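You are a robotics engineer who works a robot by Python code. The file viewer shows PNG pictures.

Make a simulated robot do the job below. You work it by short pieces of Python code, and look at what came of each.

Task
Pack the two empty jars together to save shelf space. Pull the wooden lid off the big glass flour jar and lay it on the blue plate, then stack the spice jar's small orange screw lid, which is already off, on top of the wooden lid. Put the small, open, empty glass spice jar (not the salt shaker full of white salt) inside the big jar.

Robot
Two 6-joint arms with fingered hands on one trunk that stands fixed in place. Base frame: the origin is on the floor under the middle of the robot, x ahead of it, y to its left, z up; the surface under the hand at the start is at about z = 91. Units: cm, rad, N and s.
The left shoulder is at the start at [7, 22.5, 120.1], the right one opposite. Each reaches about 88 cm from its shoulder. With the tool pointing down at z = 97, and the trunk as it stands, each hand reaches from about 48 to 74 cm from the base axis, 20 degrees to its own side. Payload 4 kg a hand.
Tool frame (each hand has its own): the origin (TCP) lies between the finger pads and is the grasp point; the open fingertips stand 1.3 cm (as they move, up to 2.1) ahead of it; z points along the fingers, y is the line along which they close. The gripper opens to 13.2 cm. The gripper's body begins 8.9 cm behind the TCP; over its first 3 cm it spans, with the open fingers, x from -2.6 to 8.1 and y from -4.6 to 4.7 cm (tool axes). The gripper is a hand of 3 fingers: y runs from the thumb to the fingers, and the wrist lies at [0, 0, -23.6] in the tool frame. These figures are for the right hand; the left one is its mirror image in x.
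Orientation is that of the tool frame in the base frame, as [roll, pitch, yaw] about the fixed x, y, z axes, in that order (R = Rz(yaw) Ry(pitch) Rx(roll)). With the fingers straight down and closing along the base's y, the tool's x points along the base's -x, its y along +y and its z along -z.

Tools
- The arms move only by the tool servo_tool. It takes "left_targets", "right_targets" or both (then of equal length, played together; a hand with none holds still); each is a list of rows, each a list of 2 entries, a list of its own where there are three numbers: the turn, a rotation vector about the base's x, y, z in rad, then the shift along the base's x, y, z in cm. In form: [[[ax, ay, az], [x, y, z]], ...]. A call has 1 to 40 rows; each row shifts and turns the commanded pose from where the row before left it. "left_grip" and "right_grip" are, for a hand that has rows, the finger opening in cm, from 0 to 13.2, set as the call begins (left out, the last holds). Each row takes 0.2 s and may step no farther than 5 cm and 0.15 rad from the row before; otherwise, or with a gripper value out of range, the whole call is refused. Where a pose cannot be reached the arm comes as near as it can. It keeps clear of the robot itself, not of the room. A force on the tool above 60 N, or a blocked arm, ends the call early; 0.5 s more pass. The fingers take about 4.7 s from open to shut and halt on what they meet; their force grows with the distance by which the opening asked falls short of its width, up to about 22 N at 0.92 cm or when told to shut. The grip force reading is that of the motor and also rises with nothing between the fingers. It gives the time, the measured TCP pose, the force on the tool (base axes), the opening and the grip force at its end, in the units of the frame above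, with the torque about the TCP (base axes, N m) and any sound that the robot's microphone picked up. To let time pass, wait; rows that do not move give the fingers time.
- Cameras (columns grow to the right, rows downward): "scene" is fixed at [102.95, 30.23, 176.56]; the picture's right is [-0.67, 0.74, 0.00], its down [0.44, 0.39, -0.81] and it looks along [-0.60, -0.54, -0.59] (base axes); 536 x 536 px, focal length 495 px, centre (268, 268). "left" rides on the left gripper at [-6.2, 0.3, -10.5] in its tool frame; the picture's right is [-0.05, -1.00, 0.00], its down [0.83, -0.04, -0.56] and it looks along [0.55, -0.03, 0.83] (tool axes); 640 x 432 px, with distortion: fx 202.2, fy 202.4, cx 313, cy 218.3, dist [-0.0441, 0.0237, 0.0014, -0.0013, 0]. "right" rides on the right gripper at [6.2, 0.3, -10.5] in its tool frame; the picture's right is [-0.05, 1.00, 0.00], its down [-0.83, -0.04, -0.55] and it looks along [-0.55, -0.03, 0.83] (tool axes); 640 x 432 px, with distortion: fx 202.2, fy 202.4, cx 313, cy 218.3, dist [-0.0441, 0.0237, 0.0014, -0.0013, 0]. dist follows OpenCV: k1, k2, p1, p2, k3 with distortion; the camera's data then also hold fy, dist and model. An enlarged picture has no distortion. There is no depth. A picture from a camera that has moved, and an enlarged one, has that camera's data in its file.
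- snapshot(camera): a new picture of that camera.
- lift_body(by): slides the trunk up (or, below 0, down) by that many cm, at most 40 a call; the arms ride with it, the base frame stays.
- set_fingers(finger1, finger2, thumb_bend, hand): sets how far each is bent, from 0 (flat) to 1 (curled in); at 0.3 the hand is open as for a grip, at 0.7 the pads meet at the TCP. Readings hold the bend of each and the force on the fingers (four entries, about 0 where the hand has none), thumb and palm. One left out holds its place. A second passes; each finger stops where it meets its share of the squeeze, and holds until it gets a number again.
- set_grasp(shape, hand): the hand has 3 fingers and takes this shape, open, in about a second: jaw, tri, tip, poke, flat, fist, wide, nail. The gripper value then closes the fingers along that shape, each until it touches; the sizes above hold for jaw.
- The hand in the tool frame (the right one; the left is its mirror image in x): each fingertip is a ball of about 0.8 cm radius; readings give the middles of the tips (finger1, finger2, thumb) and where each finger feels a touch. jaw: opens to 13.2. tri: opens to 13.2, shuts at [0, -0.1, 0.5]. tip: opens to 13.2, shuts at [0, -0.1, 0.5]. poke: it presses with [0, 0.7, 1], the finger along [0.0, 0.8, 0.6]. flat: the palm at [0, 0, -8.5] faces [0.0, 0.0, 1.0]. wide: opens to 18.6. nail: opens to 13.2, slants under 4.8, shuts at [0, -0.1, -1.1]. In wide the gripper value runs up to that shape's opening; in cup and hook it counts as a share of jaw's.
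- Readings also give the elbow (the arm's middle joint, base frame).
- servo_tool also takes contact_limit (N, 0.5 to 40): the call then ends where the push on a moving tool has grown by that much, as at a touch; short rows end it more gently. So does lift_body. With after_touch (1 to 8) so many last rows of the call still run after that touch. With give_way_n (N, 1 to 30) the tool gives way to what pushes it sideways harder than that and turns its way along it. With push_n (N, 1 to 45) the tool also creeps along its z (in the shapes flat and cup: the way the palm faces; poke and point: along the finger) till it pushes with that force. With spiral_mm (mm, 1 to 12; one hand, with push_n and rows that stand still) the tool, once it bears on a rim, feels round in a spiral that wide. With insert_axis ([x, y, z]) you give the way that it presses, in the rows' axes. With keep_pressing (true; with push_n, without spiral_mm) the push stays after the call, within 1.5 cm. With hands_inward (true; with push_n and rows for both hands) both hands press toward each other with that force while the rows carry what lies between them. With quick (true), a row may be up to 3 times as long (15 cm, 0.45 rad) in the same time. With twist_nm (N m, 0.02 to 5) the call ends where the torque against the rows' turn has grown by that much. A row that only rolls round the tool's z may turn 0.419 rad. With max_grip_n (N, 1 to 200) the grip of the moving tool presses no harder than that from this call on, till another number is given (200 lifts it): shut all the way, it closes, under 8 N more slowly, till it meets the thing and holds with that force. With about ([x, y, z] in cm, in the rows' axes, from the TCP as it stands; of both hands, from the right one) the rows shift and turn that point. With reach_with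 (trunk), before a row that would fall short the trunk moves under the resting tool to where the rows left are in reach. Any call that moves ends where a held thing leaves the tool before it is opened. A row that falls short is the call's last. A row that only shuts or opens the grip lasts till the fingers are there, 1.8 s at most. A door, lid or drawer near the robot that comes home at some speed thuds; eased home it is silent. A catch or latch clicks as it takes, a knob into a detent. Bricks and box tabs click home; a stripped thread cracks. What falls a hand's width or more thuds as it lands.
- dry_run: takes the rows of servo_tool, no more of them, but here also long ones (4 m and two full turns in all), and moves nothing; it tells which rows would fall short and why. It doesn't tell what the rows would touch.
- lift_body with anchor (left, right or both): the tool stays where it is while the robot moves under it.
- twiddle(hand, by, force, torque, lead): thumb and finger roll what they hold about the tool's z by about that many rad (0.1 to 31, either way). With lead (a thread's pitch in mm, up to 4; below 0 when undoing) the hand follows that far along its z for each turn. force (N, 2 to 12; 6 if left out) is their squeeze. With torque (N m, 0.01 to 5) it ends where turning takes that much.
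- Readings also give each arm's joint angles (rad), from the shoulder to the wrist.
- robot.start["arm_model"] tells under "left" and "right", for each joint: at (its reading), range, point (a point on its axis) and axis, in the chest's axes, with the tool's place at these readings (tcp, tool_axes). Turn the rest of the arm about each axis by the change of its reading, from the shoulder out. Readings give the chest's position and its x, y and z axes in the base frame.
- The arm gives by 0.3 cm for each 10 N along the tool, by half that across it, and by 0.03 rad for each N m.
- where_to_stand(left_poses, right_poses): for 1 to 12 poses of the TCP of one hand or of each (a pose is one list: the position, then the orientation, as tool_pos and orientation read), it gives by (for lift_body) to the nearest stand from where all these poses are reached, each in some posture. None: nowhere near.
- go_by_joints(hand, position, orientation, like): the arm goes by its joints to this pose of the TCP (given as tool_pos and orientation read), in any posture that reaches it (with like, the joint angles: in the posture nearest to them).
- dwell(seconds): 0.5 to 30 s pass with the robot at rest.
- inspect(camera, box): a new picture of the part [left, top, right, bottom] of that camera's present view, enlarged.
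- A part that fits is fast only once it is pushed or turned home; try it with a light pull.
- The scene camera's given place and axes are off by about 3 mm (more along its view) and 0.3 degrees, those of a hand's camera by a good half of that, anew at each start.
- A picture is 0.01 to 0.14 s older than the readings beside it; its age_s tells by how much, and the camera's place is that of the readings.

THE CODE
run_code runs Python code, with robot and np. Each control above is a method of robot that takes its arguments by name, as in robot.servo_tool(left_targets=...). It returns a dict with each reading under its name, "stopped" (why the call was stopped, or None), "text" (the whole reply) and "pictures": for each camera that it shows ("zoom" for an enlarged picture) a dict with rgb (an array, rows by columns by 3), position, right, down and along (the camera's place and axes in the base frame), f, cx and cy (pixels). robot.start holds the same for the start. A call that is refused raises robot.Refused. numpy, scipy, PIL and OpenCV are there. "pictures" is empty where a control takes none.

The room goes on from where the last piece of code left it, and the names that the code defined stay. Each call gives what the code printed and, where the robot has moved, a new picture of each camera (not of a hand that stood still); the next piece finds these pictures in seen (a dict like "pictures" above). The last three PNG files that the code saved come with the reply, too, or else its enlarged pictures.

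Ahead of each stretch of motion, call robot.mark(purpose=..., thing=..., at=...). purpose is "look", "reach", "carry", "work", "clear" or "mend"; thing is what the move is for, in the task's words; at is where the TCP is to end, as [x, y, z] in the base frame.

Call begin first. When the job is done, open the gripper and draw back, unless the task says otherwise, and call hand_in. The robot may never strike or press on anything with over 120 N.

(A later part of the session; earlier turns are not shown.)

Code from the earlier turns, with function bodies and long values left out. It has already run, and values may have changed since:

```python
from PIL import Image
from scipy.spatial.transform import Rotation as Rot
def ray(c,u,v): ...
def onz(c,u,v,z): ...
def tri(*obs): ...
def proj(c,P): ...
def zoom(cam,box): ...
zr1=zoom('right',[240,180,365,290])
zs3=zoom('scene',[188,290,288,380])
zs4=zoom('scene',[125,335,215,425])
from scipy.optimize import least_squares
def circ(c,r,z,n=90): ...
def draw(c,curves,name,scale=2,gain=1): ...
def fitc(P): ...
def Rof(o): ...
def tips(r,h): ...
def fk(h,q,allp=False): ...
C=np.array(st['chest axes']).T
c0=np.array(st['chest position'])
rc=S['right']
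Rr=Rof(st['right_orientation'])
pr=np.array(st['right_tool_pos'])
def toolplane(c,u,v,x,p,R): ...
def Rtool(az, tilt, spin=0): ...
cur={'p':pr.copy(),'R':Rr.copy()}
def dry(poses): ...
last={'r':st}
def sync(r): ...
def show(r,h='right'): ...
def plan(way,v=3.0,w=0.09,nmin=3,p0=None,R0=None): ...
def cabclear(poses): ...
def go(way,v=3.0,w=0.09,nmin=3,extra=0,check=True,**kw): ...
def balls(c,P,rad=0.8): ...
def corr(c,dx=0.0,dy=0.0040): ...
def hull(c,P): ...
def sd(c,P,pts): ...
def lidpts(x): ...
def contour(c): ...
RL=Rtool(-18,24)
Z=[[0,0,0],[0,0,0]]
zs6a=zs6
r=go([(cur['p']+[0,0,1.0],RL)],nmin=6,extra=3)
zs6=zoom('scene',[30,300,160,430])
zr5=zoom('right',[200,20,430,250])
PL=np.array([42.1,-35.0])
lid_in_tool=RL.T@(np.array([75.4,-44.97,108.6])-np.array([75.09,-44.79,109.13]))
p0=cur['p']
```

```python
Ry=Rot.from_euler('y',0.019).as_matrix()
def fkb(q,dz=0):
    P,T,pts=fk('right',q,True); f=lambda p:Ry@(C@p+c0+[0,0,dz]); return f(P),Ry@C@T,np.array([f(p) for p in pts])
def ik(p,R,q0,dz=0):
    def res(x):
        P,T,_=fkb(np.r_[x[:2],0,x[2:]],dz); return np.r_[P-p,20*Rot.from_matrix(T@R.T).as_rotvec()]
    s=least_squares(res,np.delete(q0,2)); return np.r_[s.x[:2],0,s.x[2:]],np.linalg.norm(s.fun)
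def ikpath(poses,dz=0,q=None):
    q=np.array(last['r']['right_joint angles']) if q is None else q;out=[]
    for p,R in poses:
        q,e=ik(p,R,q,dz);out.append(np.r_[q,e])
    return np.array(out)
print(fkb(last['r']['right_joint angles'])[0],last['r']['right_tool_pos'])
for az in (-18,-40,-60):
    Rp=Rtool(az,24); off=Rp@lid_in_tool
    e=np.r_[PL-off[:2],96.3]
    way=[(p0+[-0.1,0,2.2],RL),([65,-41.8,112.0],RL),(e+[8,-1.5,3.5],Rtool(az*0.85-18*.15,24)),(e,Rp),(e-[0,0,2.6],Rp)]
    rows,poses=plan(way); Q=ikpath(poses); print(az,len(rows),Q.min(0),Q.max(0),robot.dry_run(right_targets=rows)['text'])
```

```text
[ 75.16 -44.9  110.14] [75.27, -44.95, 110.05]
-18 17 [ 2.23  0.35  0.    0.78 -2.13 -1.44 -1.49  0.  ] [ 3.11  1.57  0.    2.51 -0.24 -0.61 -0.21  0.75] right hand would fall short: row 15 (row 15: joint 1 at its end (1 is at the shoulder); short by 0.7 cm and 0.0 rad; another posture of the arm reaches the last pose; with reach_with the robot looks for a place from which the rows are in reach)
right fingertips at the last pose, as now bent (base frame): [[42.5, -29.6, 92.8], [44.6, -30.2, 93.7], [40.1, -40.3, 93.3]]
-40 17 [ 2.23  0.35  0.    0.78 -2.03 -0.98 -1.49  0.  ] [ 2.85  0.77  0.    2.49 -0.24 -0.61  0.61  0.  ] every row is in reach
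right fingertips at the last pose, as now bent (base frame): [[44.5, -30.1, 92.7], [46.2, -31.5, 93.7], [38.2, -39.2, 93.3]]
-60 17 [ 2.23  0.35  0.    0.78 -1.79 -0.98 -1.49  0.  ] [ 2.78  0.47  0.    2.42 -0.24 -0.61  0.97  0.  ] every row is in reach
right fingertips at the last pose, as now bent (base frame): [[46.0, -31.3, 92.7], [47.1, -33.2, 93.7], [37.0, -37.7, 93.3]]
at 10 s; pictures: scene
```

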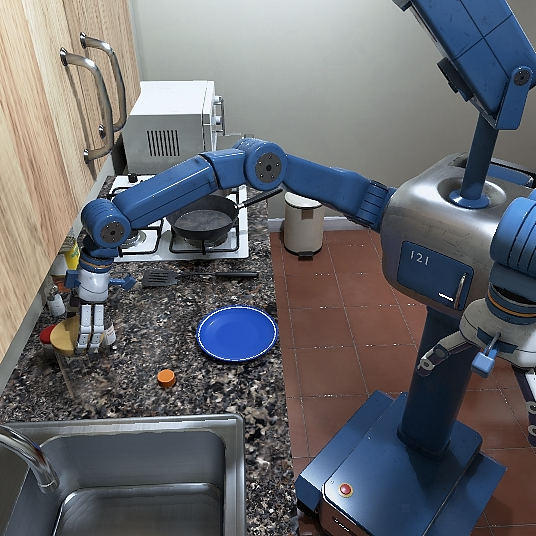

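```python
robot.mark(purpose='carry',thing='wooden lid to the blue plate',at=[float(e[0]),float(e[1]),94.4])
way=[(p0+[-0.05,0,2.0],RL),(p0+[-2.5,0.8,2.7],RL),([64.5,-41.6,112.0],Rtool(-24,24)),(e+[8,-1.5,4.0],Rtool(-53,24)),(e,Rp)]
rows,poses=plan(way,2.6); print(np.array([p for p,_ in poses]))
r=go(way,v=2.6,right_grip=8.3,extra=2)
if r:
    zs7=zoom('scene',[180,270,300,390]); zs8=zoom('scene',[40,310,150,420])
```

```text
[[ 75.19 -44.97 111.34]
 [ 74.52 -44.77 112.51]
 [ 71.82 -43.89 112.79]
 [ 69.33 -43.13 112.64]
 [ 66.85 -42.36 112.36]
 [ 64.54 -41.62 112.01]
 [ 62.46 -40.86 111.33]
 [ 60.52 -40.08 110.12]
 [ 58.66 -39.3  108.52]
 [ 56.86 -38.54 106.68]
 [ 55.06 -37.8  104.75]
 [ 53.22 -37.12 102.88]
 [ 51.29 -36.51 101.2 ]
 [ 49.23 -35.98  99.85]
 [ 47.06 -35.51  98.65]
 [ 44.79 -35.09  97.54]
 [ 42.93 -34.79  96.7 ]
 [ 41.99 -34.66  96.3 ]]
rows 18 cupboard 10.2 aim [ 41.99 -34.66  96.3 ] [3.142, 0.419, 2.094]
t 14.6 stopped None
   tool_pos [41.86, -34.59, 96.18]
   orientation [3.142, 0.418, 2.092]
   contact_force [0.5, 0.3, -0.5]
   torque [0.0, 0.0, 0.01]
   finger_gap 8.81
   grasp_force 12.1
   bend [0.44, 0.44, 0.42]
   finger forces [6.3, 6.5, 0.0, 0.0, 12.6, 0.1]
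   fingertips [[1.23, 5.06, 0.51], [-1.17, 5.11, 0.46], [-0.02, -5.74, 0.46]]
   joint angles [2.733, 0.367, 0.0, 2.421, -1.648, -0.642, 0.833]
   elbow [21.58, -34.17, 146.44]
   tips(base) [[45.79, -31.28, 95.21], [46.92, -33.14, 96.23], [36.98, -37.63, 95.77]]
  * left_mean force [0.46, 0.12, 0.31]
  * right_mean force [-0.26, 0.12, -0.27]
  * right_touch [[1.03, 4.58, 0.54], [-1.1, 4.64, 0.44], [-0.05, -5.21, 0.39]]
  * right joints allow a turn about the tool's z of [2.094, -3.665]
at 15 s; pictures: scene, right, 059_zoom.png, 060_zoom.png
```

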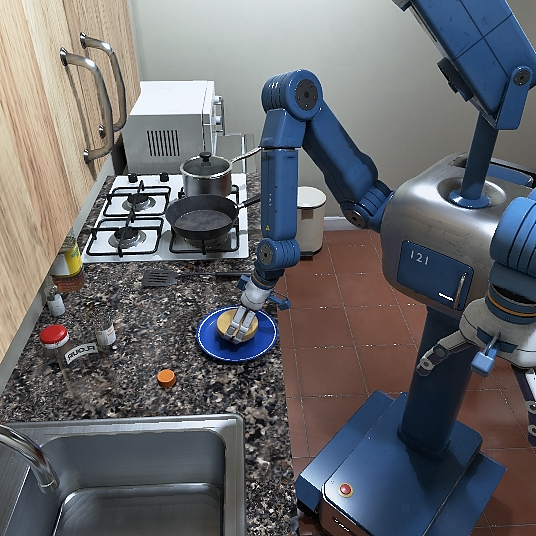

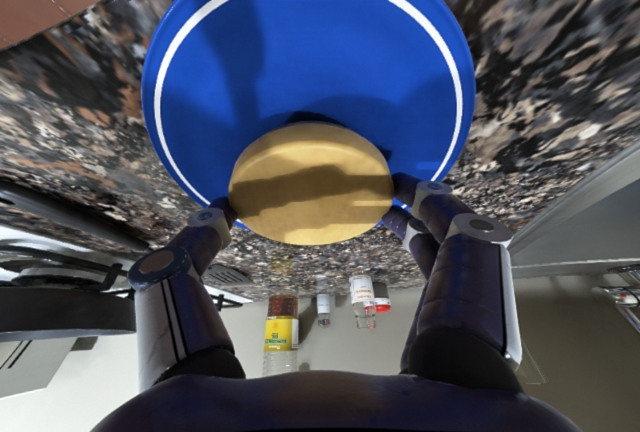

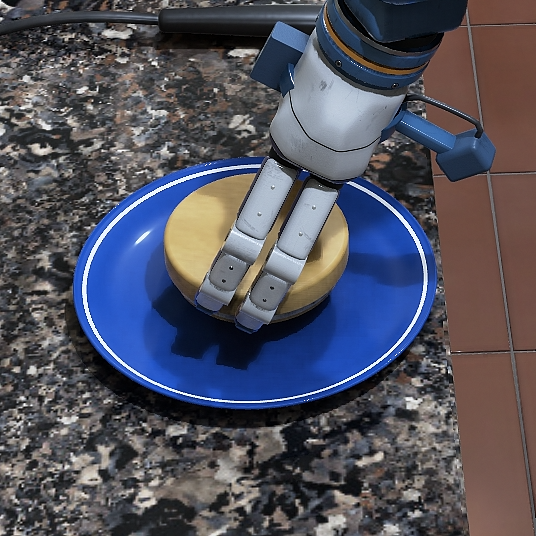

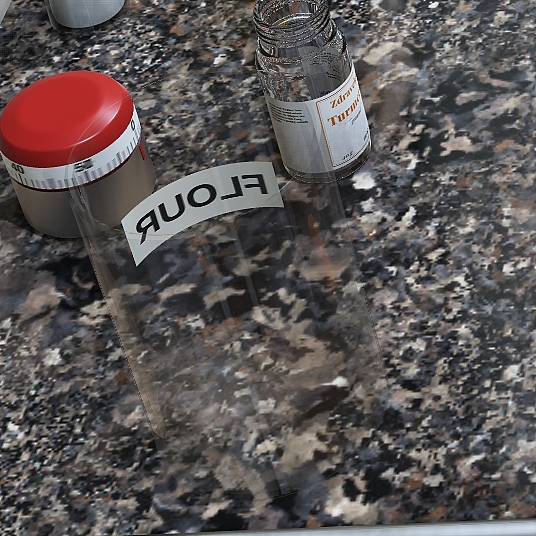

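```python
r=go([(cur['p']+[0.1,-0.05,-2.6],Rp)],nmin=9,contact_limit=2.5)
zr6=zoom('right',[325,255,425,345]); zr7=zoom('right',[400,250,600,420]); zs7=zoom('scene',[180,270,300,390])
```

```text
rows 9 cupboard 38.0 aim [ 42.09 -34.71  93.7 ] [3.142, 0.419, 2.094]
t 16.8 stopped stopped in row 9 (right hand): the force on the tool changed by as much as was asked; the commanded pose now lies on the row's line, as far along as the tool got
   tool_pos [41.99, -34.59, 94.13]
   orientation [3.141, 0.418, 2.095]
   contact_force [0.2, 0.0, -0.8]
   torque [-0.01, -0.02, 0.0]
   finger_gap 8.78
   grasp_force 12.3
   bend [0.44, 0.44, 0.42]
   finger forces [6.9, 6.8, 0.1, 0.0, 13.4, 0.0]
   fingertips [[1.23, 5.06, 0.51], [-1.17, 5.11, 0.46], [-0.02, -5.74, 0.46]]
   joint angles [2.656, 0.361, 0.0, 2.412, -1.754, -0.627, 0.942]
   elbow [23.86, -33.8, 145.04]
   tips(base) [[45.91, -31.26, 93.17], [47.04, -33.12, 94.19], [37.12, -37.64, 93.71]]
  * right_touch [[0.99, 4.63, 0.58], [-1.07, 4.64, 0.55], [-0.02, -5.17, 0.29]]
  * right joints allow a turn about the tool's z of [2.094, -3.84]
  * stopped in row 9 (right hand) the force on the tool changed by as much as was asked; the commanded pose now lies on the row's line, as far along as the tool got
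at 17 s; pictures: scene, right, 064_zoom.png, 065_zoom.png, 066_zoom.png
```

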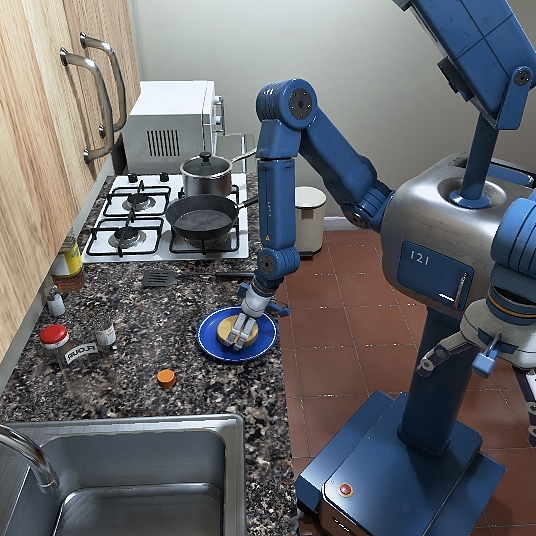

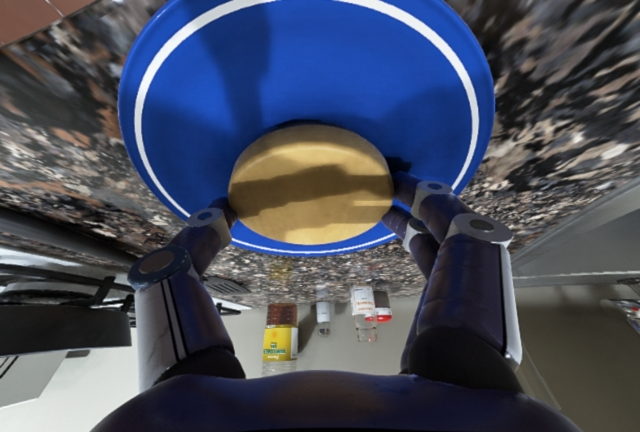

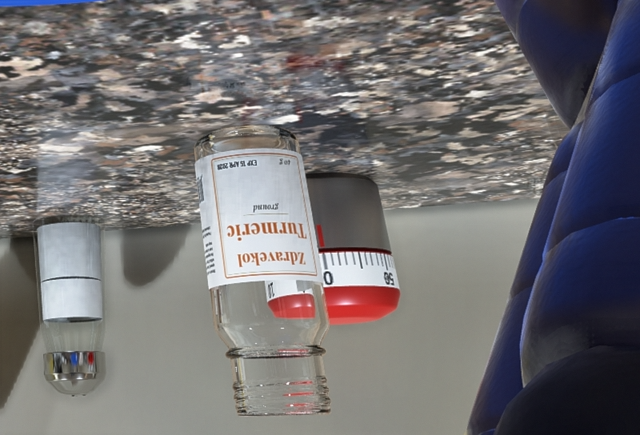

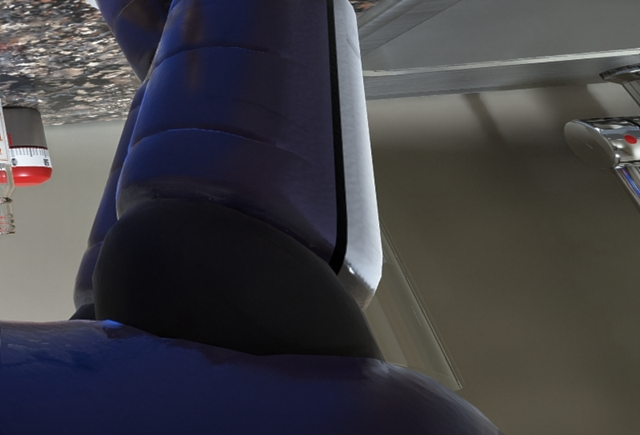

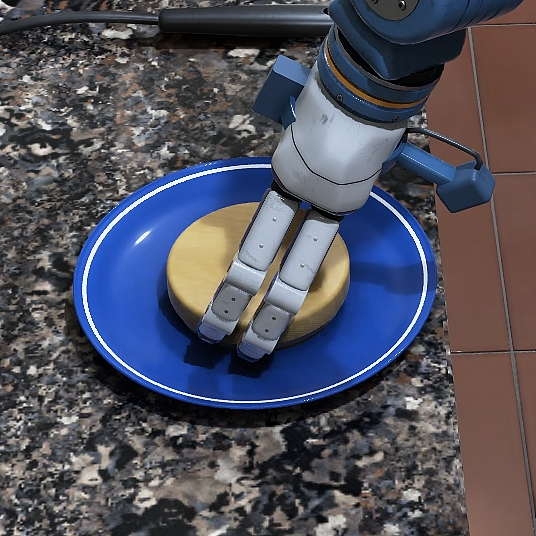

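```python
LIDP=cur['p']+cur['R']@lid_in_tool; print(LIDP)
robot.mark(purpose='clear',thing='wooden lid on the blue plate',at=(cur['p']+[1.0,-0.2,3.6]).tolist())
r=robot.servo_tool(right_targets=[Z],right_grip=10.9); last['r']=r; show(r)
r=go([(cur['p']+[0.1,0,2.0],Rp),(cur['p']+[1.0,-0.2,3.6],Rtool(-58,22))],nmin=3)
OR=np.array([62.6,-37.0]); RO=Rtool(-40,0)
if r and not r['stopped']:
    picL=robot.snapshot(camera='right')['pictures']['right']
    robot.mark(purpose='reach',thing='small orange screw lid',at=[62.6,-37.0,92.8])
    r=go([([52,-35.8,100],Rtool(-50,11)),([62.4,-37.0,97.0],RO)],right_grip=5.6,extra=1)
    zr8=zoom('right',[150,90,480,310]); zs9=zoom('scene',[110,280,290,420])
```

```text
[ 42.1  -34.93  93.6 ]
t 18.8 stopped None
   tool_pos [41.89, -34.63, 94.18]
   orientation [3.141, 0.418, 2.095]
   contact_force [1.1, 0.5, 0.0]
   torque [0.03, 0.03, -0.02]
   finger_gap 10.9
   grasp_force 0.1
   bend [0.37, 0.37, 0.37]
   finger forces [0.0, 0.0, 0.0, 0.1, 0.0, 0.0]
   fingertips [[1.16, 6.23, 0.41], [-1.16, 6.24, 0.43], [-0.02, -6.42, 0.38]]
   joint angles [2.656, 0.372, 0.0, 2.412, -1.758, -0.637, 0.937]
   elbow [23.8, -34.03, 145.5]
   tips(base) [[46.84, -30.74, 93.34], [47.91, -32.57, 94.26], [36.42, -37.99, 93.84]]
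  * left_mean force [0.09, 0.13, 0.18]
  * right_mean force [-0.15, -0.2, 0.23]
  * right joints allow a turn about the tool's z of [2.094, -3.84]
rows 3 cupboard 35.7 aim [ 42.99 -34.79  97.73] [3.142, 0.384, 2.129]
t 19.8 stopped None
   tool_pos [43.02, -34.87, 97.74]
   orientation [-3.138, 0.385, 2.131]
   contact_force [0.0, 0.0, -0.3]
   torque [0.03, 0.02, 0.02]
   finger_gap 10.9
   grasp_force 0.0
   bend [0.37, 0.37, 0.37]
   finger forces [0.0, 0.0, 0.1, 0.0, 0.1, 0.0]
   fingertips [[1.16, 6.2, 0.55], [-1.16, 6.24, 0.43], [-0.02, -6.42, 0.38]]
   joint angles [2.791, 0.428, 0.0, 2.375, -1.518, -0.67, 0.616]
   elbow [19.92, -35.68, 146.67]
   tips(base) [[47.81, -30.85, 96.77], [48.97, -32.61, 97.76], [37.66, -38.41, 97.42]]
  * right joints allow a turn about the tool's z of [2.443, -3.491]
rows 9 cupboard 23.0 aim [ 62.4 -37.   97. ] [3.142, 0.0, 2.443]
t 22.0 stopped None
   tool_pos [62.39, -37.02, 96.87]
   orientation [-3.138, -0.004, 2.443]
   contact_force [-0.1, 0.7, 0.1]
   torque [0.0, 0.01, -0.01]
   finger_gap 5.56
   grasp_force 0.1
   bend [0.53, 0.53, 0.53]
   finger forces [0.0, 0.1, 0.0, 0.1, 0.0, 0.0]
   fingertips [[1.19, 3.4, 0.52], [-1.22, 3.53, 0.52], [0.0, -3.73, 0.37]]
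   joint angles [2.255, 0.332, 0.0, 1.262, -0.25, -0.967, -0.993]
   elbow [32.66, -33.03, 136.94]
   tips(base) [[63.66, -33.65, 96.34], [65.59, -35.1, 96.33], [59.99, -39.88, 96.51]]
  * right joints allow a turn about the tool's z of [4.014, -1.92]
at 22 s; pictures: scene, right, 074_zoom.png, 075_zoom.png
```

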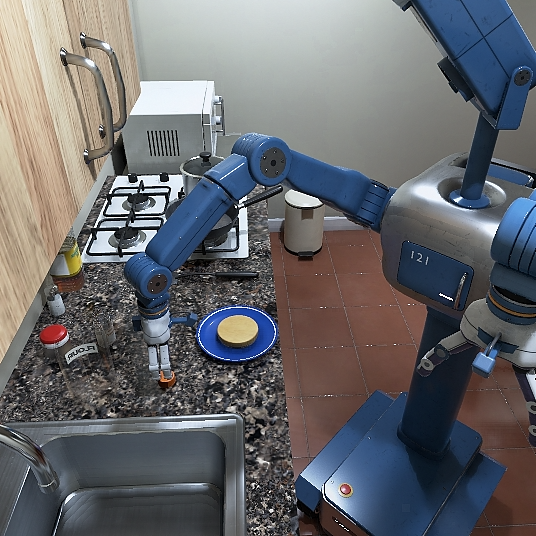

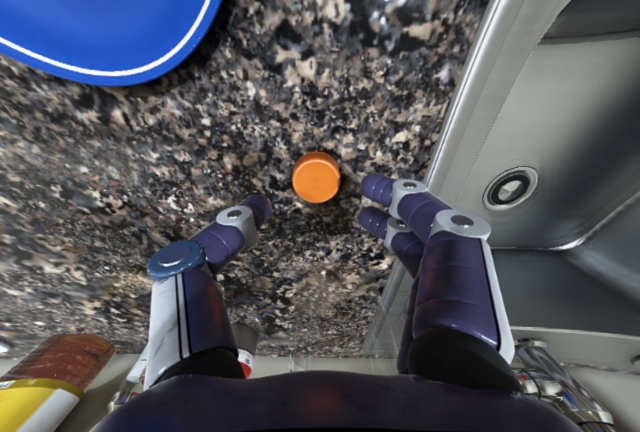

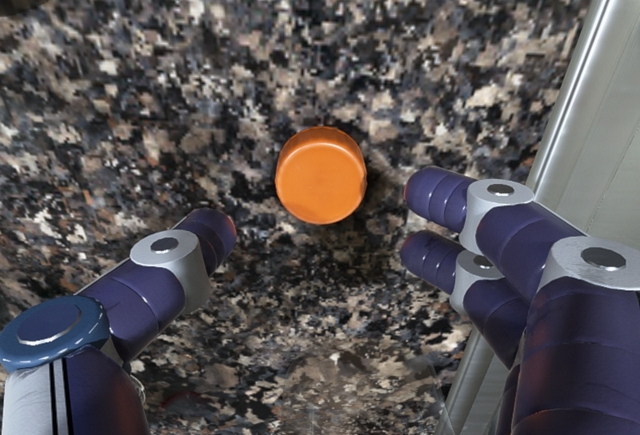

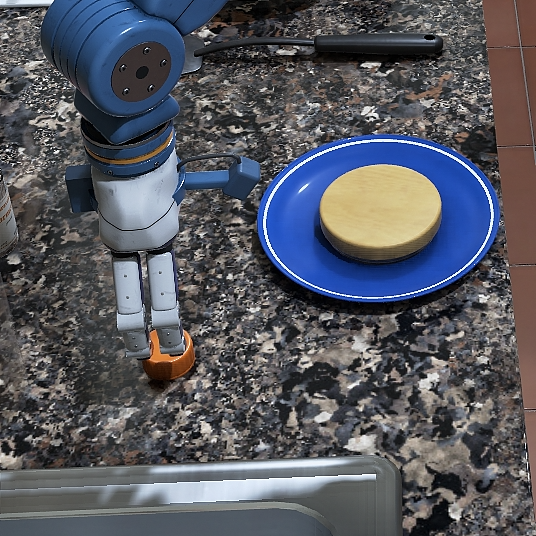

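```python
def hc(c,dd=-0.17,dr=0.03):
    c=dict(c); c['position']=c['position']+dd*c['down']+dr*c['right']; return c
print(tri((hc(zr8),321,183),(corr(zs4),244,242)), tri((hc(zr8),321,183),(corr(zs4),244,242),(hc(zr1),492,61)))
p,_=tri((hc(zr8),321,183),(corr(zs4),244,242))
draw(hc(zr8),[circ(p,1.8,p[2]),circ(p,1.9,91.2),balls(zr8,tips(last['r'],'right'))],'a.png')
draw(corr(zs4),[circ(p,1.8,p[2]),circ(p,1.9,91.2)],'b.png')
zs7=zoom('scene',[190,285,290,385])
draw(corr(zs7),[circ(LIDP,4.85,94.05),circ(LIDP,4.92,92.65)],'c.png')
```

```text
(array([ 62.52, -36.73,  93.2 ]), [np.float64(0.13557278494874755), np.float64(0.1355727849487558)]) (array([ 62.43, -36.93,  92.88]), [np.float64(0.24830923456955203), np.float64(0.1641552256163945), np.float64(0.17179689088617317)])
at 22 s; pictures: a.png, b.png, c.png
```

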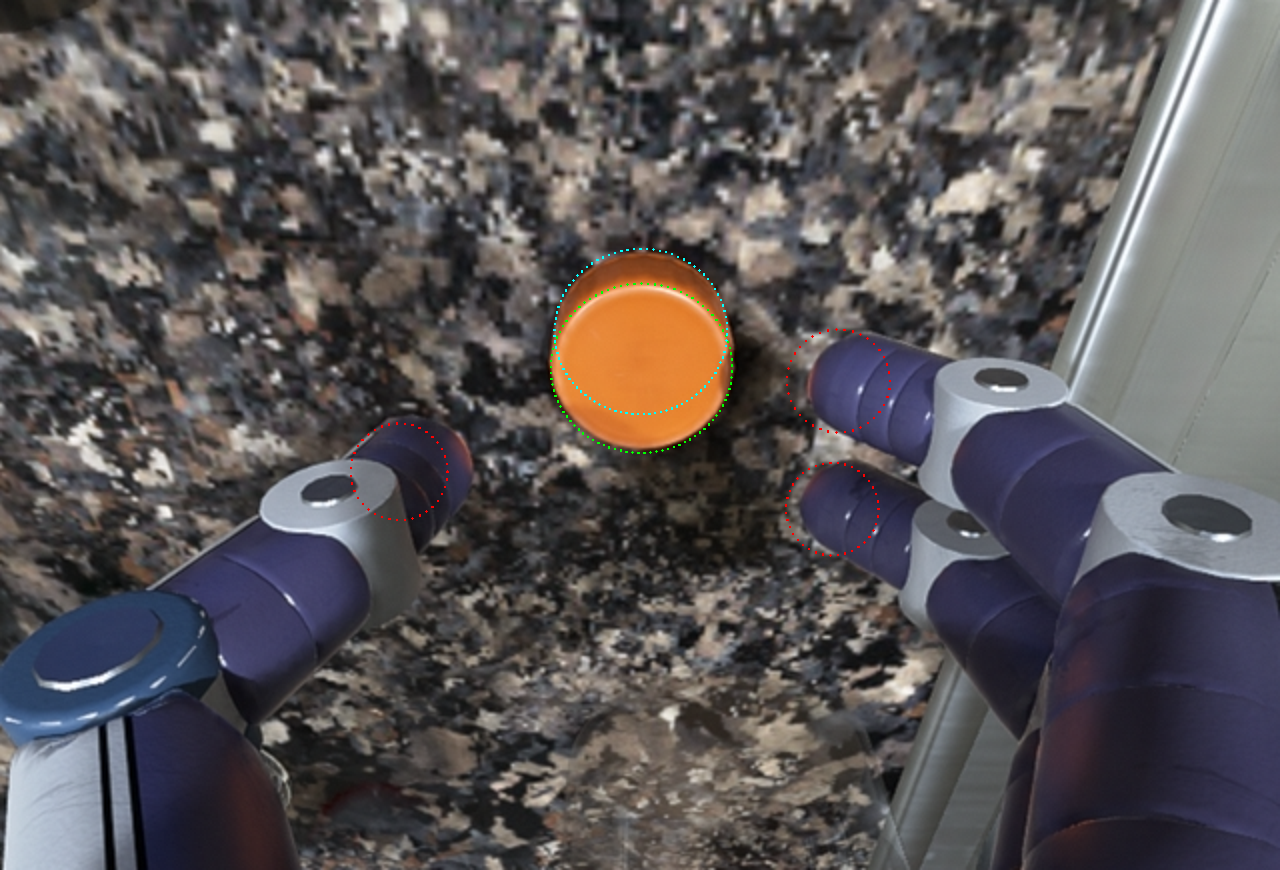

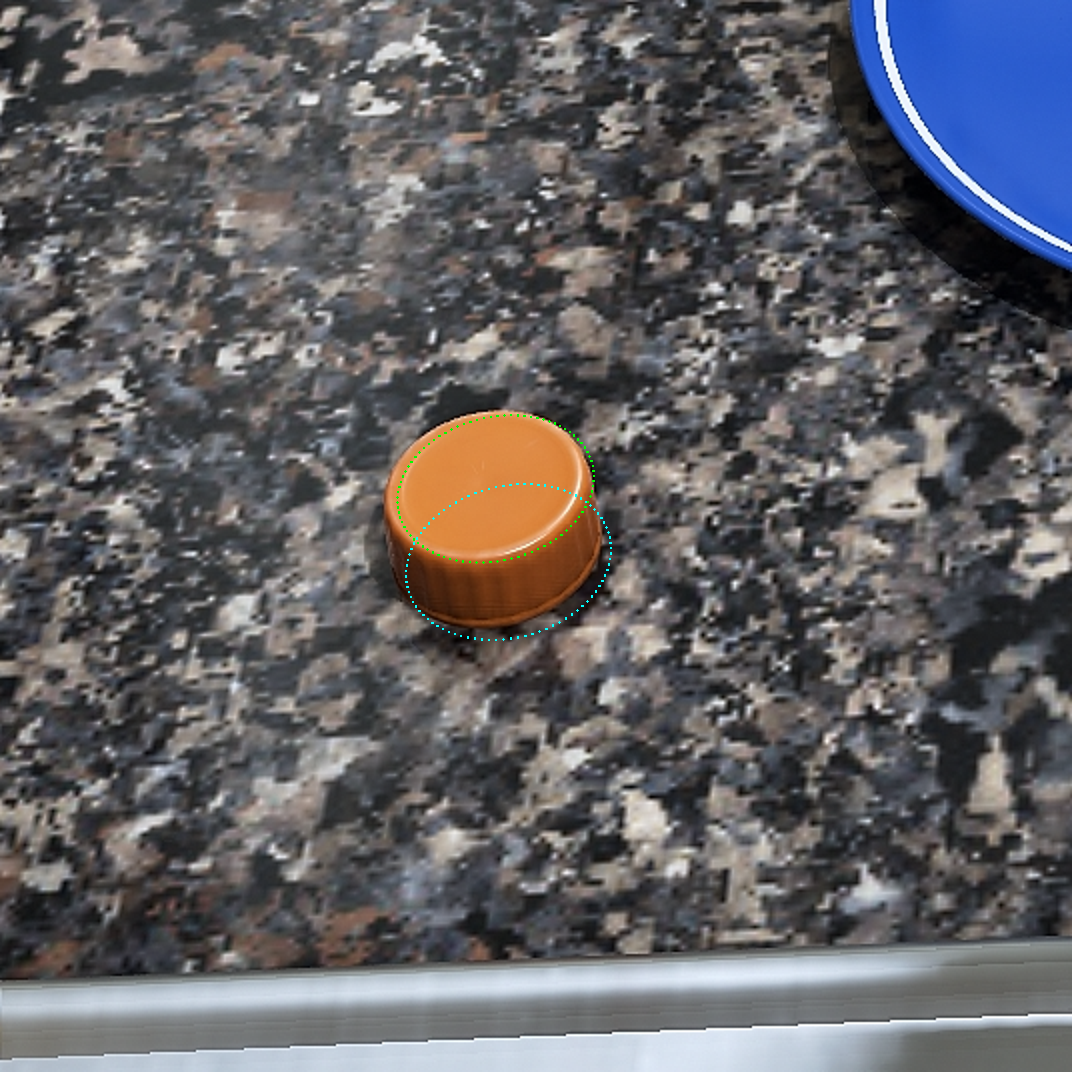

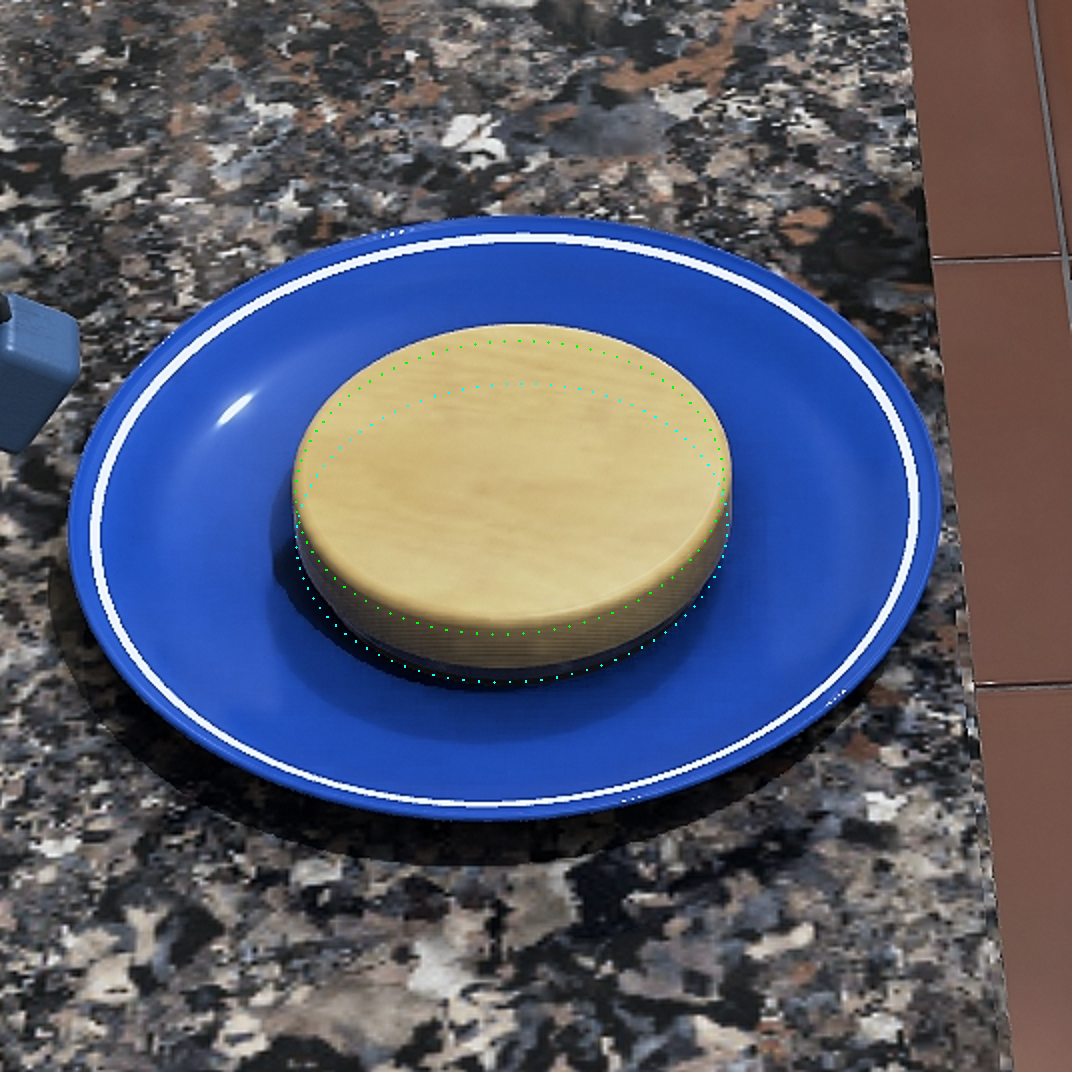

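```python
r=go([([62.52,-36.72,92.72],RO)],v=1.5,nmin=4)
r=robot.servo_tool(right_targets=[Z],right_grip=2.2,max_grip_n=10); last['r']=r; show(r)
zr9=zoom('right',[130,110,530,390]); zs9=zoom('scene',[115,300,215,400]); r9=r
```

```text
rows 5 cupboard 24.5 aim [ 62.52 -36.72  92.72] [3.142, 0.0, 2.443]
t 23.5 stopped None
   tool_pos [62.39, -36.78, 92.78]
   orientation [-3.14, -0.001, 2.441]
   contact_force [-0.5, -0.1, -0.7]
   torque [-0.01, -0.02, 0.02]
   finger_gap 5.56
   grasp_force 0.0
   bend [0.53, 0.53, 0.53]
   finger forces [0.1, 0.0, 0.1, 0.0, 0.0, 0.1]
   fingertips [[1.19, 3.4, 0.52], [-1.22, 3.53, 0.52], [0.0, -3.73, 0.37]]
   joint angles [2.175, 0.325, 0.0, 1.262, -0.232, -0.885, -0.997]
   elbow [33.61, -32.77, 134.74]
   tips(base) [[63.67, -33.41, 92.26], [65.6, -34.87, 92.25], [59.98, -39.63, 92.42]]
  * right joints allow a turn about the tool's z of [4.014, -1.92]
t 25.4 stopped None
   tool_pos [62.59, -36.77, 92.62]
   orientation [-3.14, -0.001, 2.441]
   contact_force [0.5, 0.5, -0.1]
   torque [0.0, -0.03, -0.05]
   finger_gap 3.23
   grasp_force 9.4
   bend [0.61, 0.6, 0.6]
   finger forces [3.9, 4.9, 0.0, 0.0, 8.7, 0.0]
   fingertips [[1.19, 2.28, 0.53], [-1.25, 2.52, 0.47], [-0.07, -2.39, 0.35]]
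   joint angles [2.171, 0.323, 0.0, 1.255, -0.229, -0.888, -0.997]
   elbow [33.84, -32.53, 134.68]
   tips(base) [[63.15, -34.26, 92.09], [65.17, -35.65, 92.14], [61.1, -38.64, 92.27]]
  * left_mean force [-0.18, 0.01, 0.05]
  * right_mean force [-0.05, 0.06, -0.02]
  * right_touch [[0.81, 1.8, 0.45], [-1.02, 1.9, 0.51], [-0.01, -1.85, 0.35]]
  * right joints allow a turn about the tool's z of [4.014, -1.92]
at 25 s; pictures: scene, right, 081_zoom.png, 082_zoom.png
```

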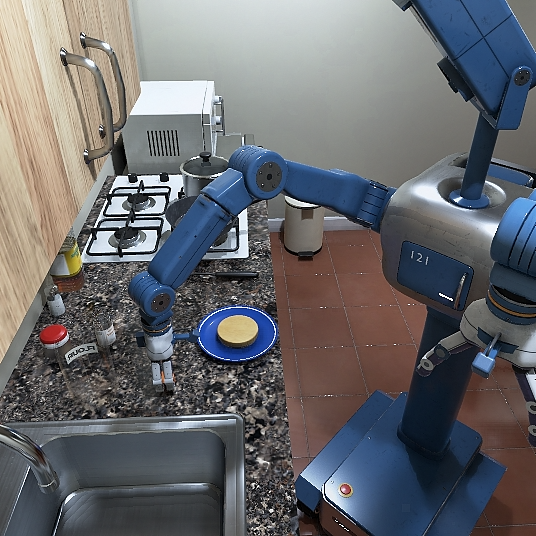

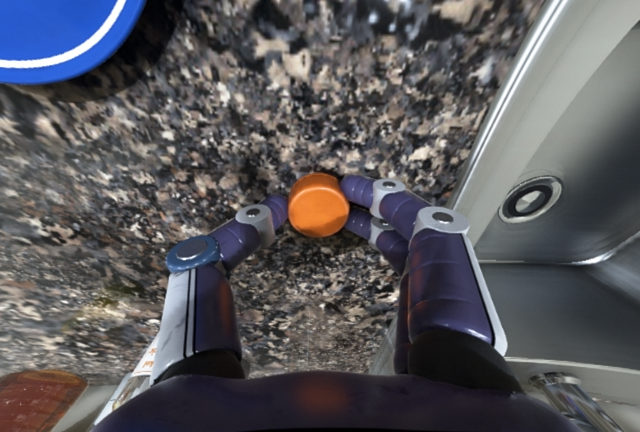

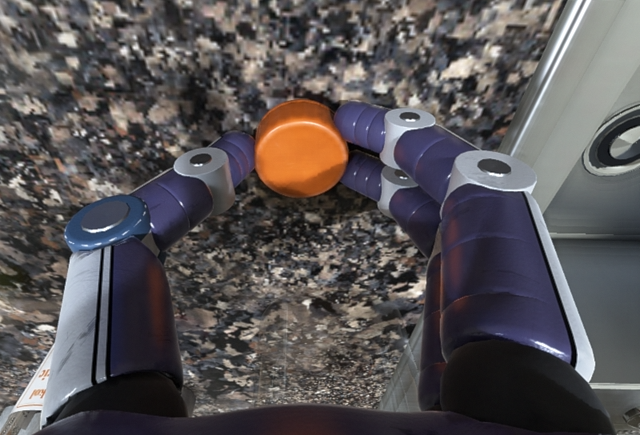

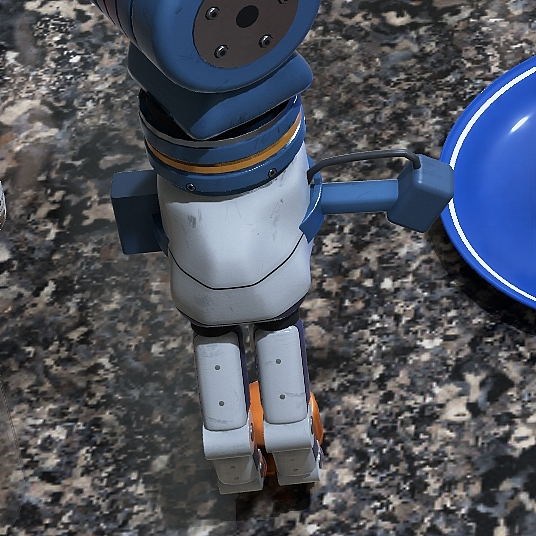

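```python
robot.mark(purpose='carry',thing='small orange screw lid onto the wooden lid',at=[42.1,-35.0,95.6])
p0=cur['p']
r=go([(p0+[-1.0,0.1,3.2],RO),([53,-35.9,98.8],RO),([43.6,-35.1,98.2],RO),([42.1,-35.0,96.8],RO)],v=2.8)
if r and not r['stopped']:
    r=go([(cur['p']+[0,0,-1.7],RO)],nmin=7,contact_limit=2.5)
    zs7=zoom('scene',[180,270,300,390])
```

```text
rows 11 cupboard 23.5 aim [ 42.1 -35.   96.8] [3.142, 0.0, 2.443]
t 28.1 stopped None
   tool_pos [42.17, -35.17, 96.78]
   orientation [-3.13, 0.0, 2.442]
   contact_force [0.0, 0.0, 0.7]
   torque [-0.03, -0.01, -0.01]
   finger_gap 3.23
   grasp_force 10.5
   bend [0.61, 0.6, 0.6]
   finger forces [3.9, 4.9, 0.0, 0.1, 8.8, 0.0]
   fingertips [[1.19, 2.28, 0.53], [-1.25, 2.52, 0.47], [-0.07, -2.39, 0.35]]
   joint angles [2.824, 0.822, 0.0, 2.166, -1.112, -0.894, -0.309]
   elbow [16.63, -46.08, 140.25]
   tips(base) [[42.72, -32.66, 96.22], [44.75, -34.05, 96.28], [40.68, -37.05, 96.46]]
  * right_touch [[0.82, 1.76, 0.48], [-0.99, 1.94, 0.49], [-0.01, -1.78, 0.35]]
  * right joints allow a turn about the tool's z of [3.316, -2.618]
rows 7 cupboard 29.9 aim [ 42.1 -35.   95.1] [3.142, 0.0, 2.443]
t 30.0 stopped stopped in row 7 (right hand): the force on the tool changed by as much as was asked; the commanded pose now lies on the row's line, as far along as the tool got
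   tool_pos [42.06, -35.02, 95.78]
   orientation [-3.131, 0.001, 2.445]
   contact_force [0.0, 0.7, 1.4]
   torque [0.02, -0.05, 0.03]
   finger_gap 3.22
   grasp_force 10.2
   bend [0.61, 0.6, 0.6]
   finger forces [4.2, 5.2, 0.0, 0.0, 9.2, 0.1]
   fingertips [[1.19, 2.28, 0.53], [-1.19, 2.43, 0.55], [-0.07, -2.39, 0.35]]
   joint angles [2.791, 0.827, 0.0, 2.171, -1.143, -0.866, -0.29]
   elbow [17.65, -46.29, 139.51]
   tips(base) [[42.61, -32.51, 95.22], [44.53, -33.92, 95.21], [40.58, -36.9, 95.46]]
  * right_touch [[0.87, 1.82, 0.47], [-1.02, 1.84, 0.52], [0.0, -1.81, 0.28]]
  * right joints allow a turn about the tool's z of [3.316, -2.618]
  * stopped in row 7 (right hand) the force on the tool changed by as much as was asked; the commanded pose now lies on the row's line, as far along as the tool got
at 30 s; pictures: scene, right, 088_zoom.png
```

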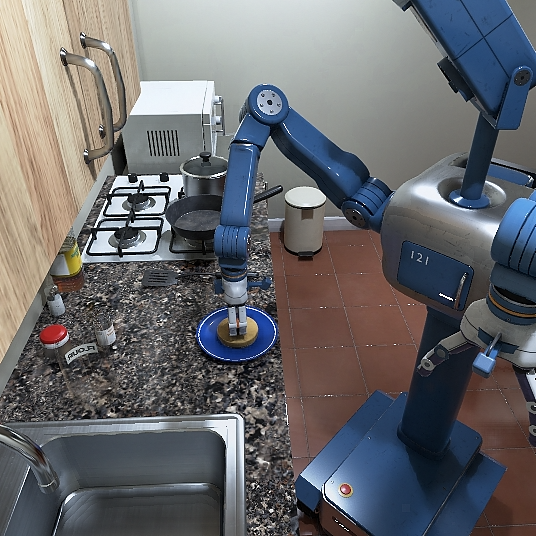

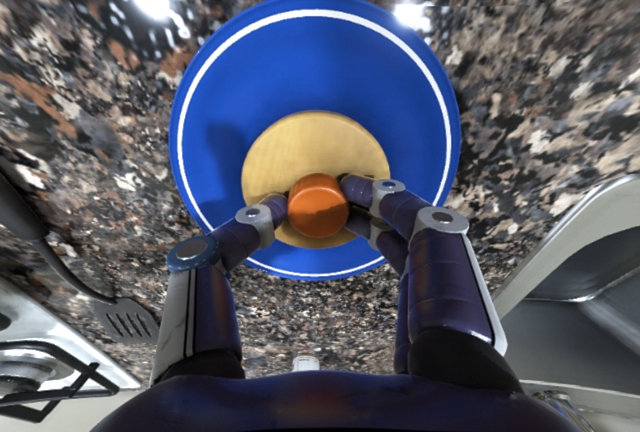

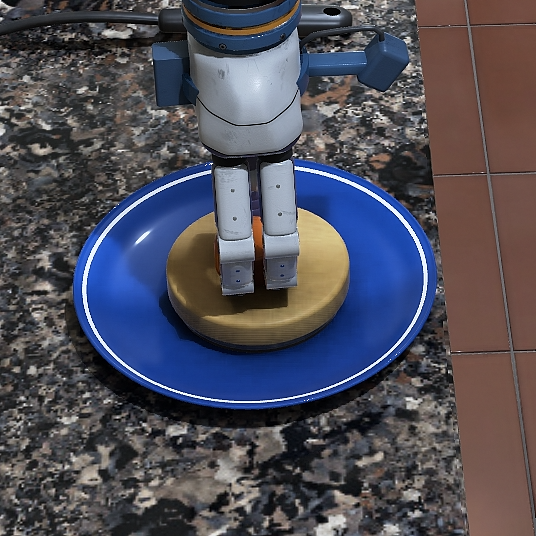

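```python
robot.mark(purpose='clear',thing='small orange screw lid',at=(cur['p']+[1.0,-0.6,4.2]).tolist())
r=robot.servo_tool(right_targets=[Z],right_grip=5.4); last['r']=r
r=go([(cur['p']+[0,0,2.4],RO),(cur['p']+[1.0,-0.6,4.2],RO)],nmin=3)
rcc=hc(rc)
data={13.2:[(479,227),(455,187),(173,258),(184,217)],11.35:[(486,229),(450,188),(161,262),(191,217)],8.8:[(480,227),(432,187),(159,263),(205,216)],5.56:[(461,221),(409,185),(175,255),(234,213)],3.23:[(442,217),(389,184),(192,249),(253,212)]}
for g,px in data.items():
    print(g,[toolplane(rcc,u,v,x,pr,Rr)[1:] for (u,v),x in zip(px,(2.25,2.15,1.2,1.1))])
zs7=zoom('scene',[170,240,310,380])
```

```text
rows 4 cupboard 26.5 aim [ 43.06 -35.62  99.98] [-3.142, 0.0, 2.443]
t 32.5 stopped None
   tool_pos [43.23, -35.8, 99.81]
   orientation [3.139, 0.001, 2.441]
   contact_force [0.9, 0.0, 0.6]
   torque [0.01, 0.0, -0.02]
   finger_gap 5.43
   grasp_force 0.0
   bend [0.54, 0.54, 0.54]
   finger forces [0.1, 0.0, 0.0, 0.0, 0.1, 0.1]
   fingertips [[1.2, 3.5, 0.44], [-1.26, 3.52, 0.49], [-0.04, -3.54, 0.41]]
   joint angles [2.885, 0.806, 0.0, 2.115, -1.018, -0.953, -0.394]
   elbow [15.55, -45.87, 140.83]
   tips(base) [[44.57, -32.35, 99.38], [46.46, -33.92, 99.33], [40.98, -38.53, 99.39]]
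  * right joints allow a turn about the tool's z of [3.491, -2.443]
13.2 [array([ 5.71, -5.09]), array([ 6.83, -1.89]), array([-5.22, -4.87]), array([-6.52, -1.77])]
11.35 [array([ 5.86, -5.21]), array([ 6.55, -1.98]), array([-5.58, -5.06]), array([-6.13, -1.8 ])]
8.8 [array([ 5.74, -5.09]), array([ 5.8 , -1.79]), array([-5.62, -5.11]), array([-5.4 , -1.77])]
5.56 [array([ 5.35, -4.72]), array([ 4.84, -1.48]), array([-5.24, -4.71]), array([-3.93, -1.61])]
3.23 [array([ 4.84, -4.43]), array([ 3.93, -1.27]), array([-4.71, -4.4 ]), array([-2.94, -1.6 ])]
at 33 s; pictures: scene, right, 093_zoom.png
```

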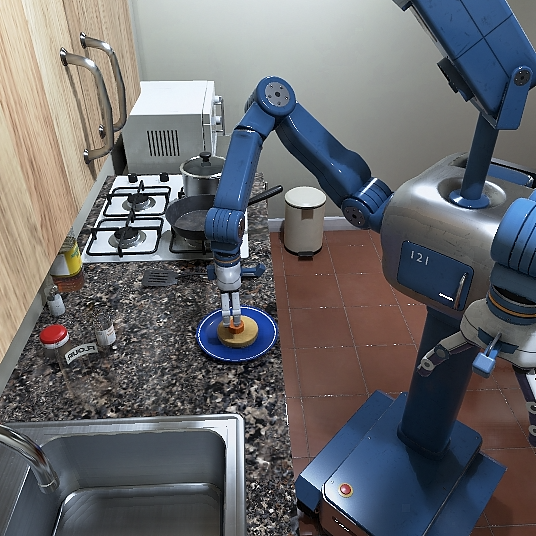

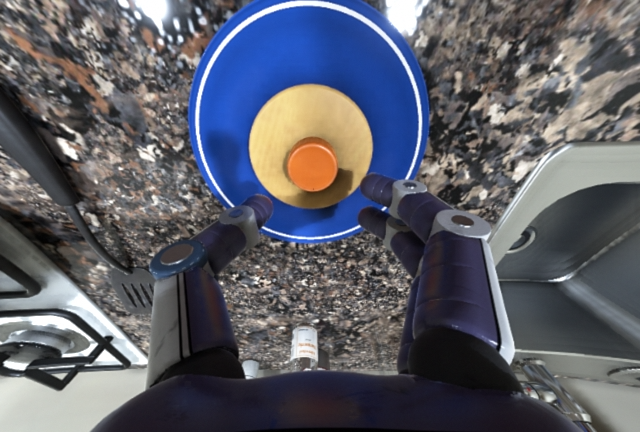

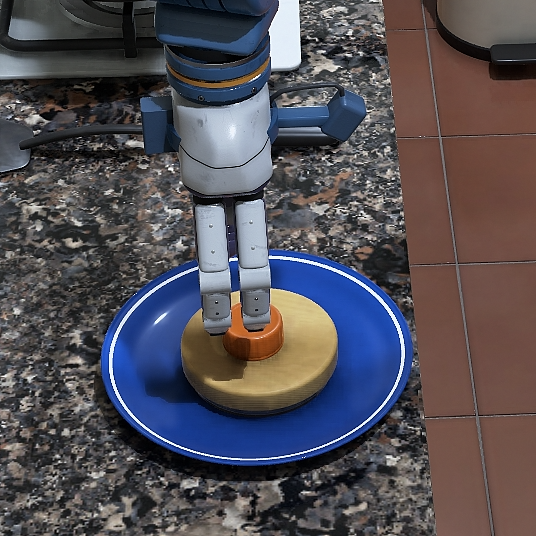

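```python
robot.mark(purpose='reach',thing='small open glass spice jar',at=[64.4,-57.3,101.0])
r=robot.set_grasp(shape='flat',hand='right'); last['r']=r; show(r); print(r['right_shape']); rflat=r
pf=robot.snapshot(camera='right')['pictures']['right']; Image.fromarray(pf['rgb']).save('a.png')
zs7=zoom('scene',[170,240,310,380]); Image.fromarray(zs7['rgb']).save('b.png')
zl=zoom('left',[470,110,640,330]); Image.fromarray(zl['rgb']).save('c.png')
```

```text
t 33.4 stopped None
   tool_pos [43.23, -35.79, 99.78]
   orientation [3.139, 0.001, 2.441]
   contact_force [-0.6, -0.3, 0.0]
   torque [0.01, 0.0, 0.0]
   finger_gap 0.0
   grasp_force 0.1
   bend [0.56, 0.56, 0.17]
   finger forces [0.0, 0.0, 0.1, 0.1, 0.1, 0.1]
   fingertips [[1.15, 2.44, 1.52], [-1.15, 2.37, 1.59], [0.02, 2.09, 0.17]]
   joint angles [2.883, 0.806, 0.0, 2.117, -1.018, -0.953, -0.394]
   elbow [15.55, -45.87, 140.83]
   tips(base) [[43.93, -33.18, 98.27], [45.64, -34.72, 98.2], [44.56, -34.18, 99.62]]
flat
at 33 s; pictures: scene, right, a.png, b.png, c.png
```

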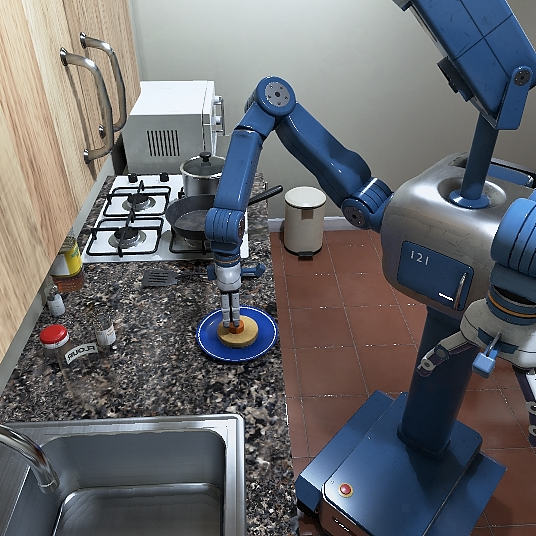

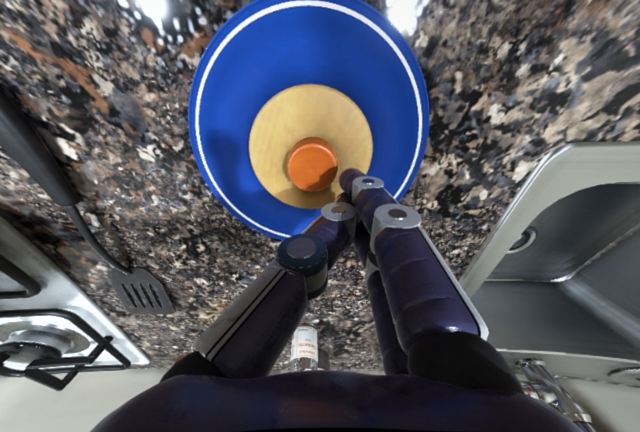

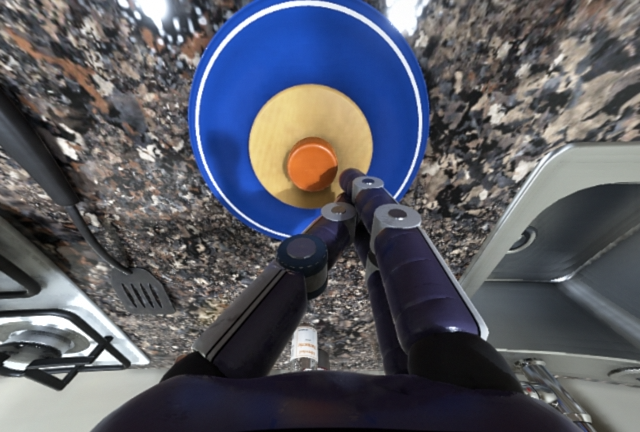

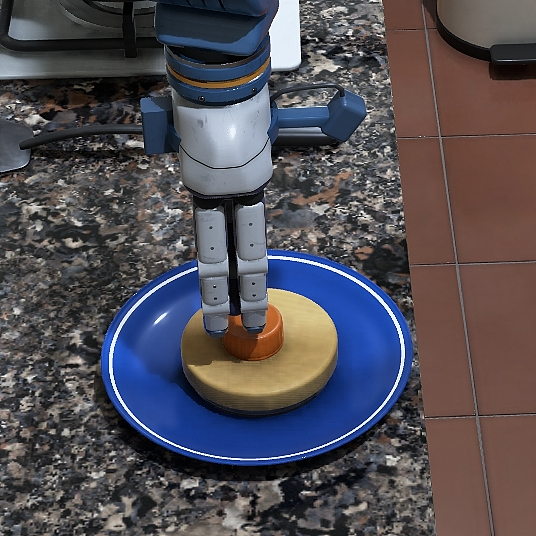

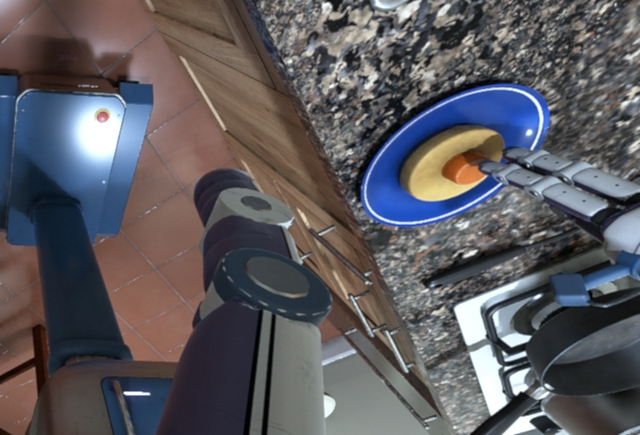

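```python
print([toolplane(rcc,u,v,x,pr,Rr)[1:] for (u,v),x in zip([(397,214),(368,181),(302,250),(339,210)],(2.25,2.15,1.2,1.1))])
r=robot.set_fingers(thumb_bend=0.0,hand='right'); last['r']=r; show(r); print(r['right_shape']); print(r['text'][:300])
```

```text
[array([ 3.32, -4.11]), array([ 3.01, -0.8 ]), array([-0.27, -4.7 ]), array([ 1.44, -1.79])]
t 34.7 stopped None
   tool_pos [43.23, -35.79, 99.79]
   orientation [3.139, 0.001, 2.441]
   contact_force [0.0, -0.4, 0.1]
   torque [-0.01, 0.01, 0.0]
   finger_gap 0.82
   grasp_force 0.1
   bend [0.61, 0.6, 0.23]
   finger forces [0.0, 0.0, 0.1, 0.0, 0.1, 0.0]
   fingertips [[1.16, 1.58, 1.52], [-1.24, 1.67, 1.53], [-0.1, -0.4, 1.18]]
   joint angles [2.885, 0.806, 0.0, 2.117, -1.018, -0.953, -0.394]
   elbow [15.55, -45.87, 140.83]
   tips(base) [[43.37, -33.83, 98.27], [45.26, -35.31, 98.27], [43.05, -36.16, 98.61]]
  * left_mean force [0.0, 0.25, -0.06]
  * right_mean force [0.21, 0.13, -0.07]
fingers
time: 34.7
left_tool_pos: [54.61, 22.57, 126.84]
left_orientation: [-3.14, -0.006, -3.14]
left_contact_force: [0.0, 1.8, 0.0]
left_mean force: [0.0, 0.25, -0.06]
left_torque: [0.03, 0.01, 0.0]
left_finger_gap: 13.19
left_grasp_force: 0.0
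left_shape: jaw
left_bend: [0.3, 0.3, 0.3]
left_finger forces:
at 35 s; pictures: scene, right
```

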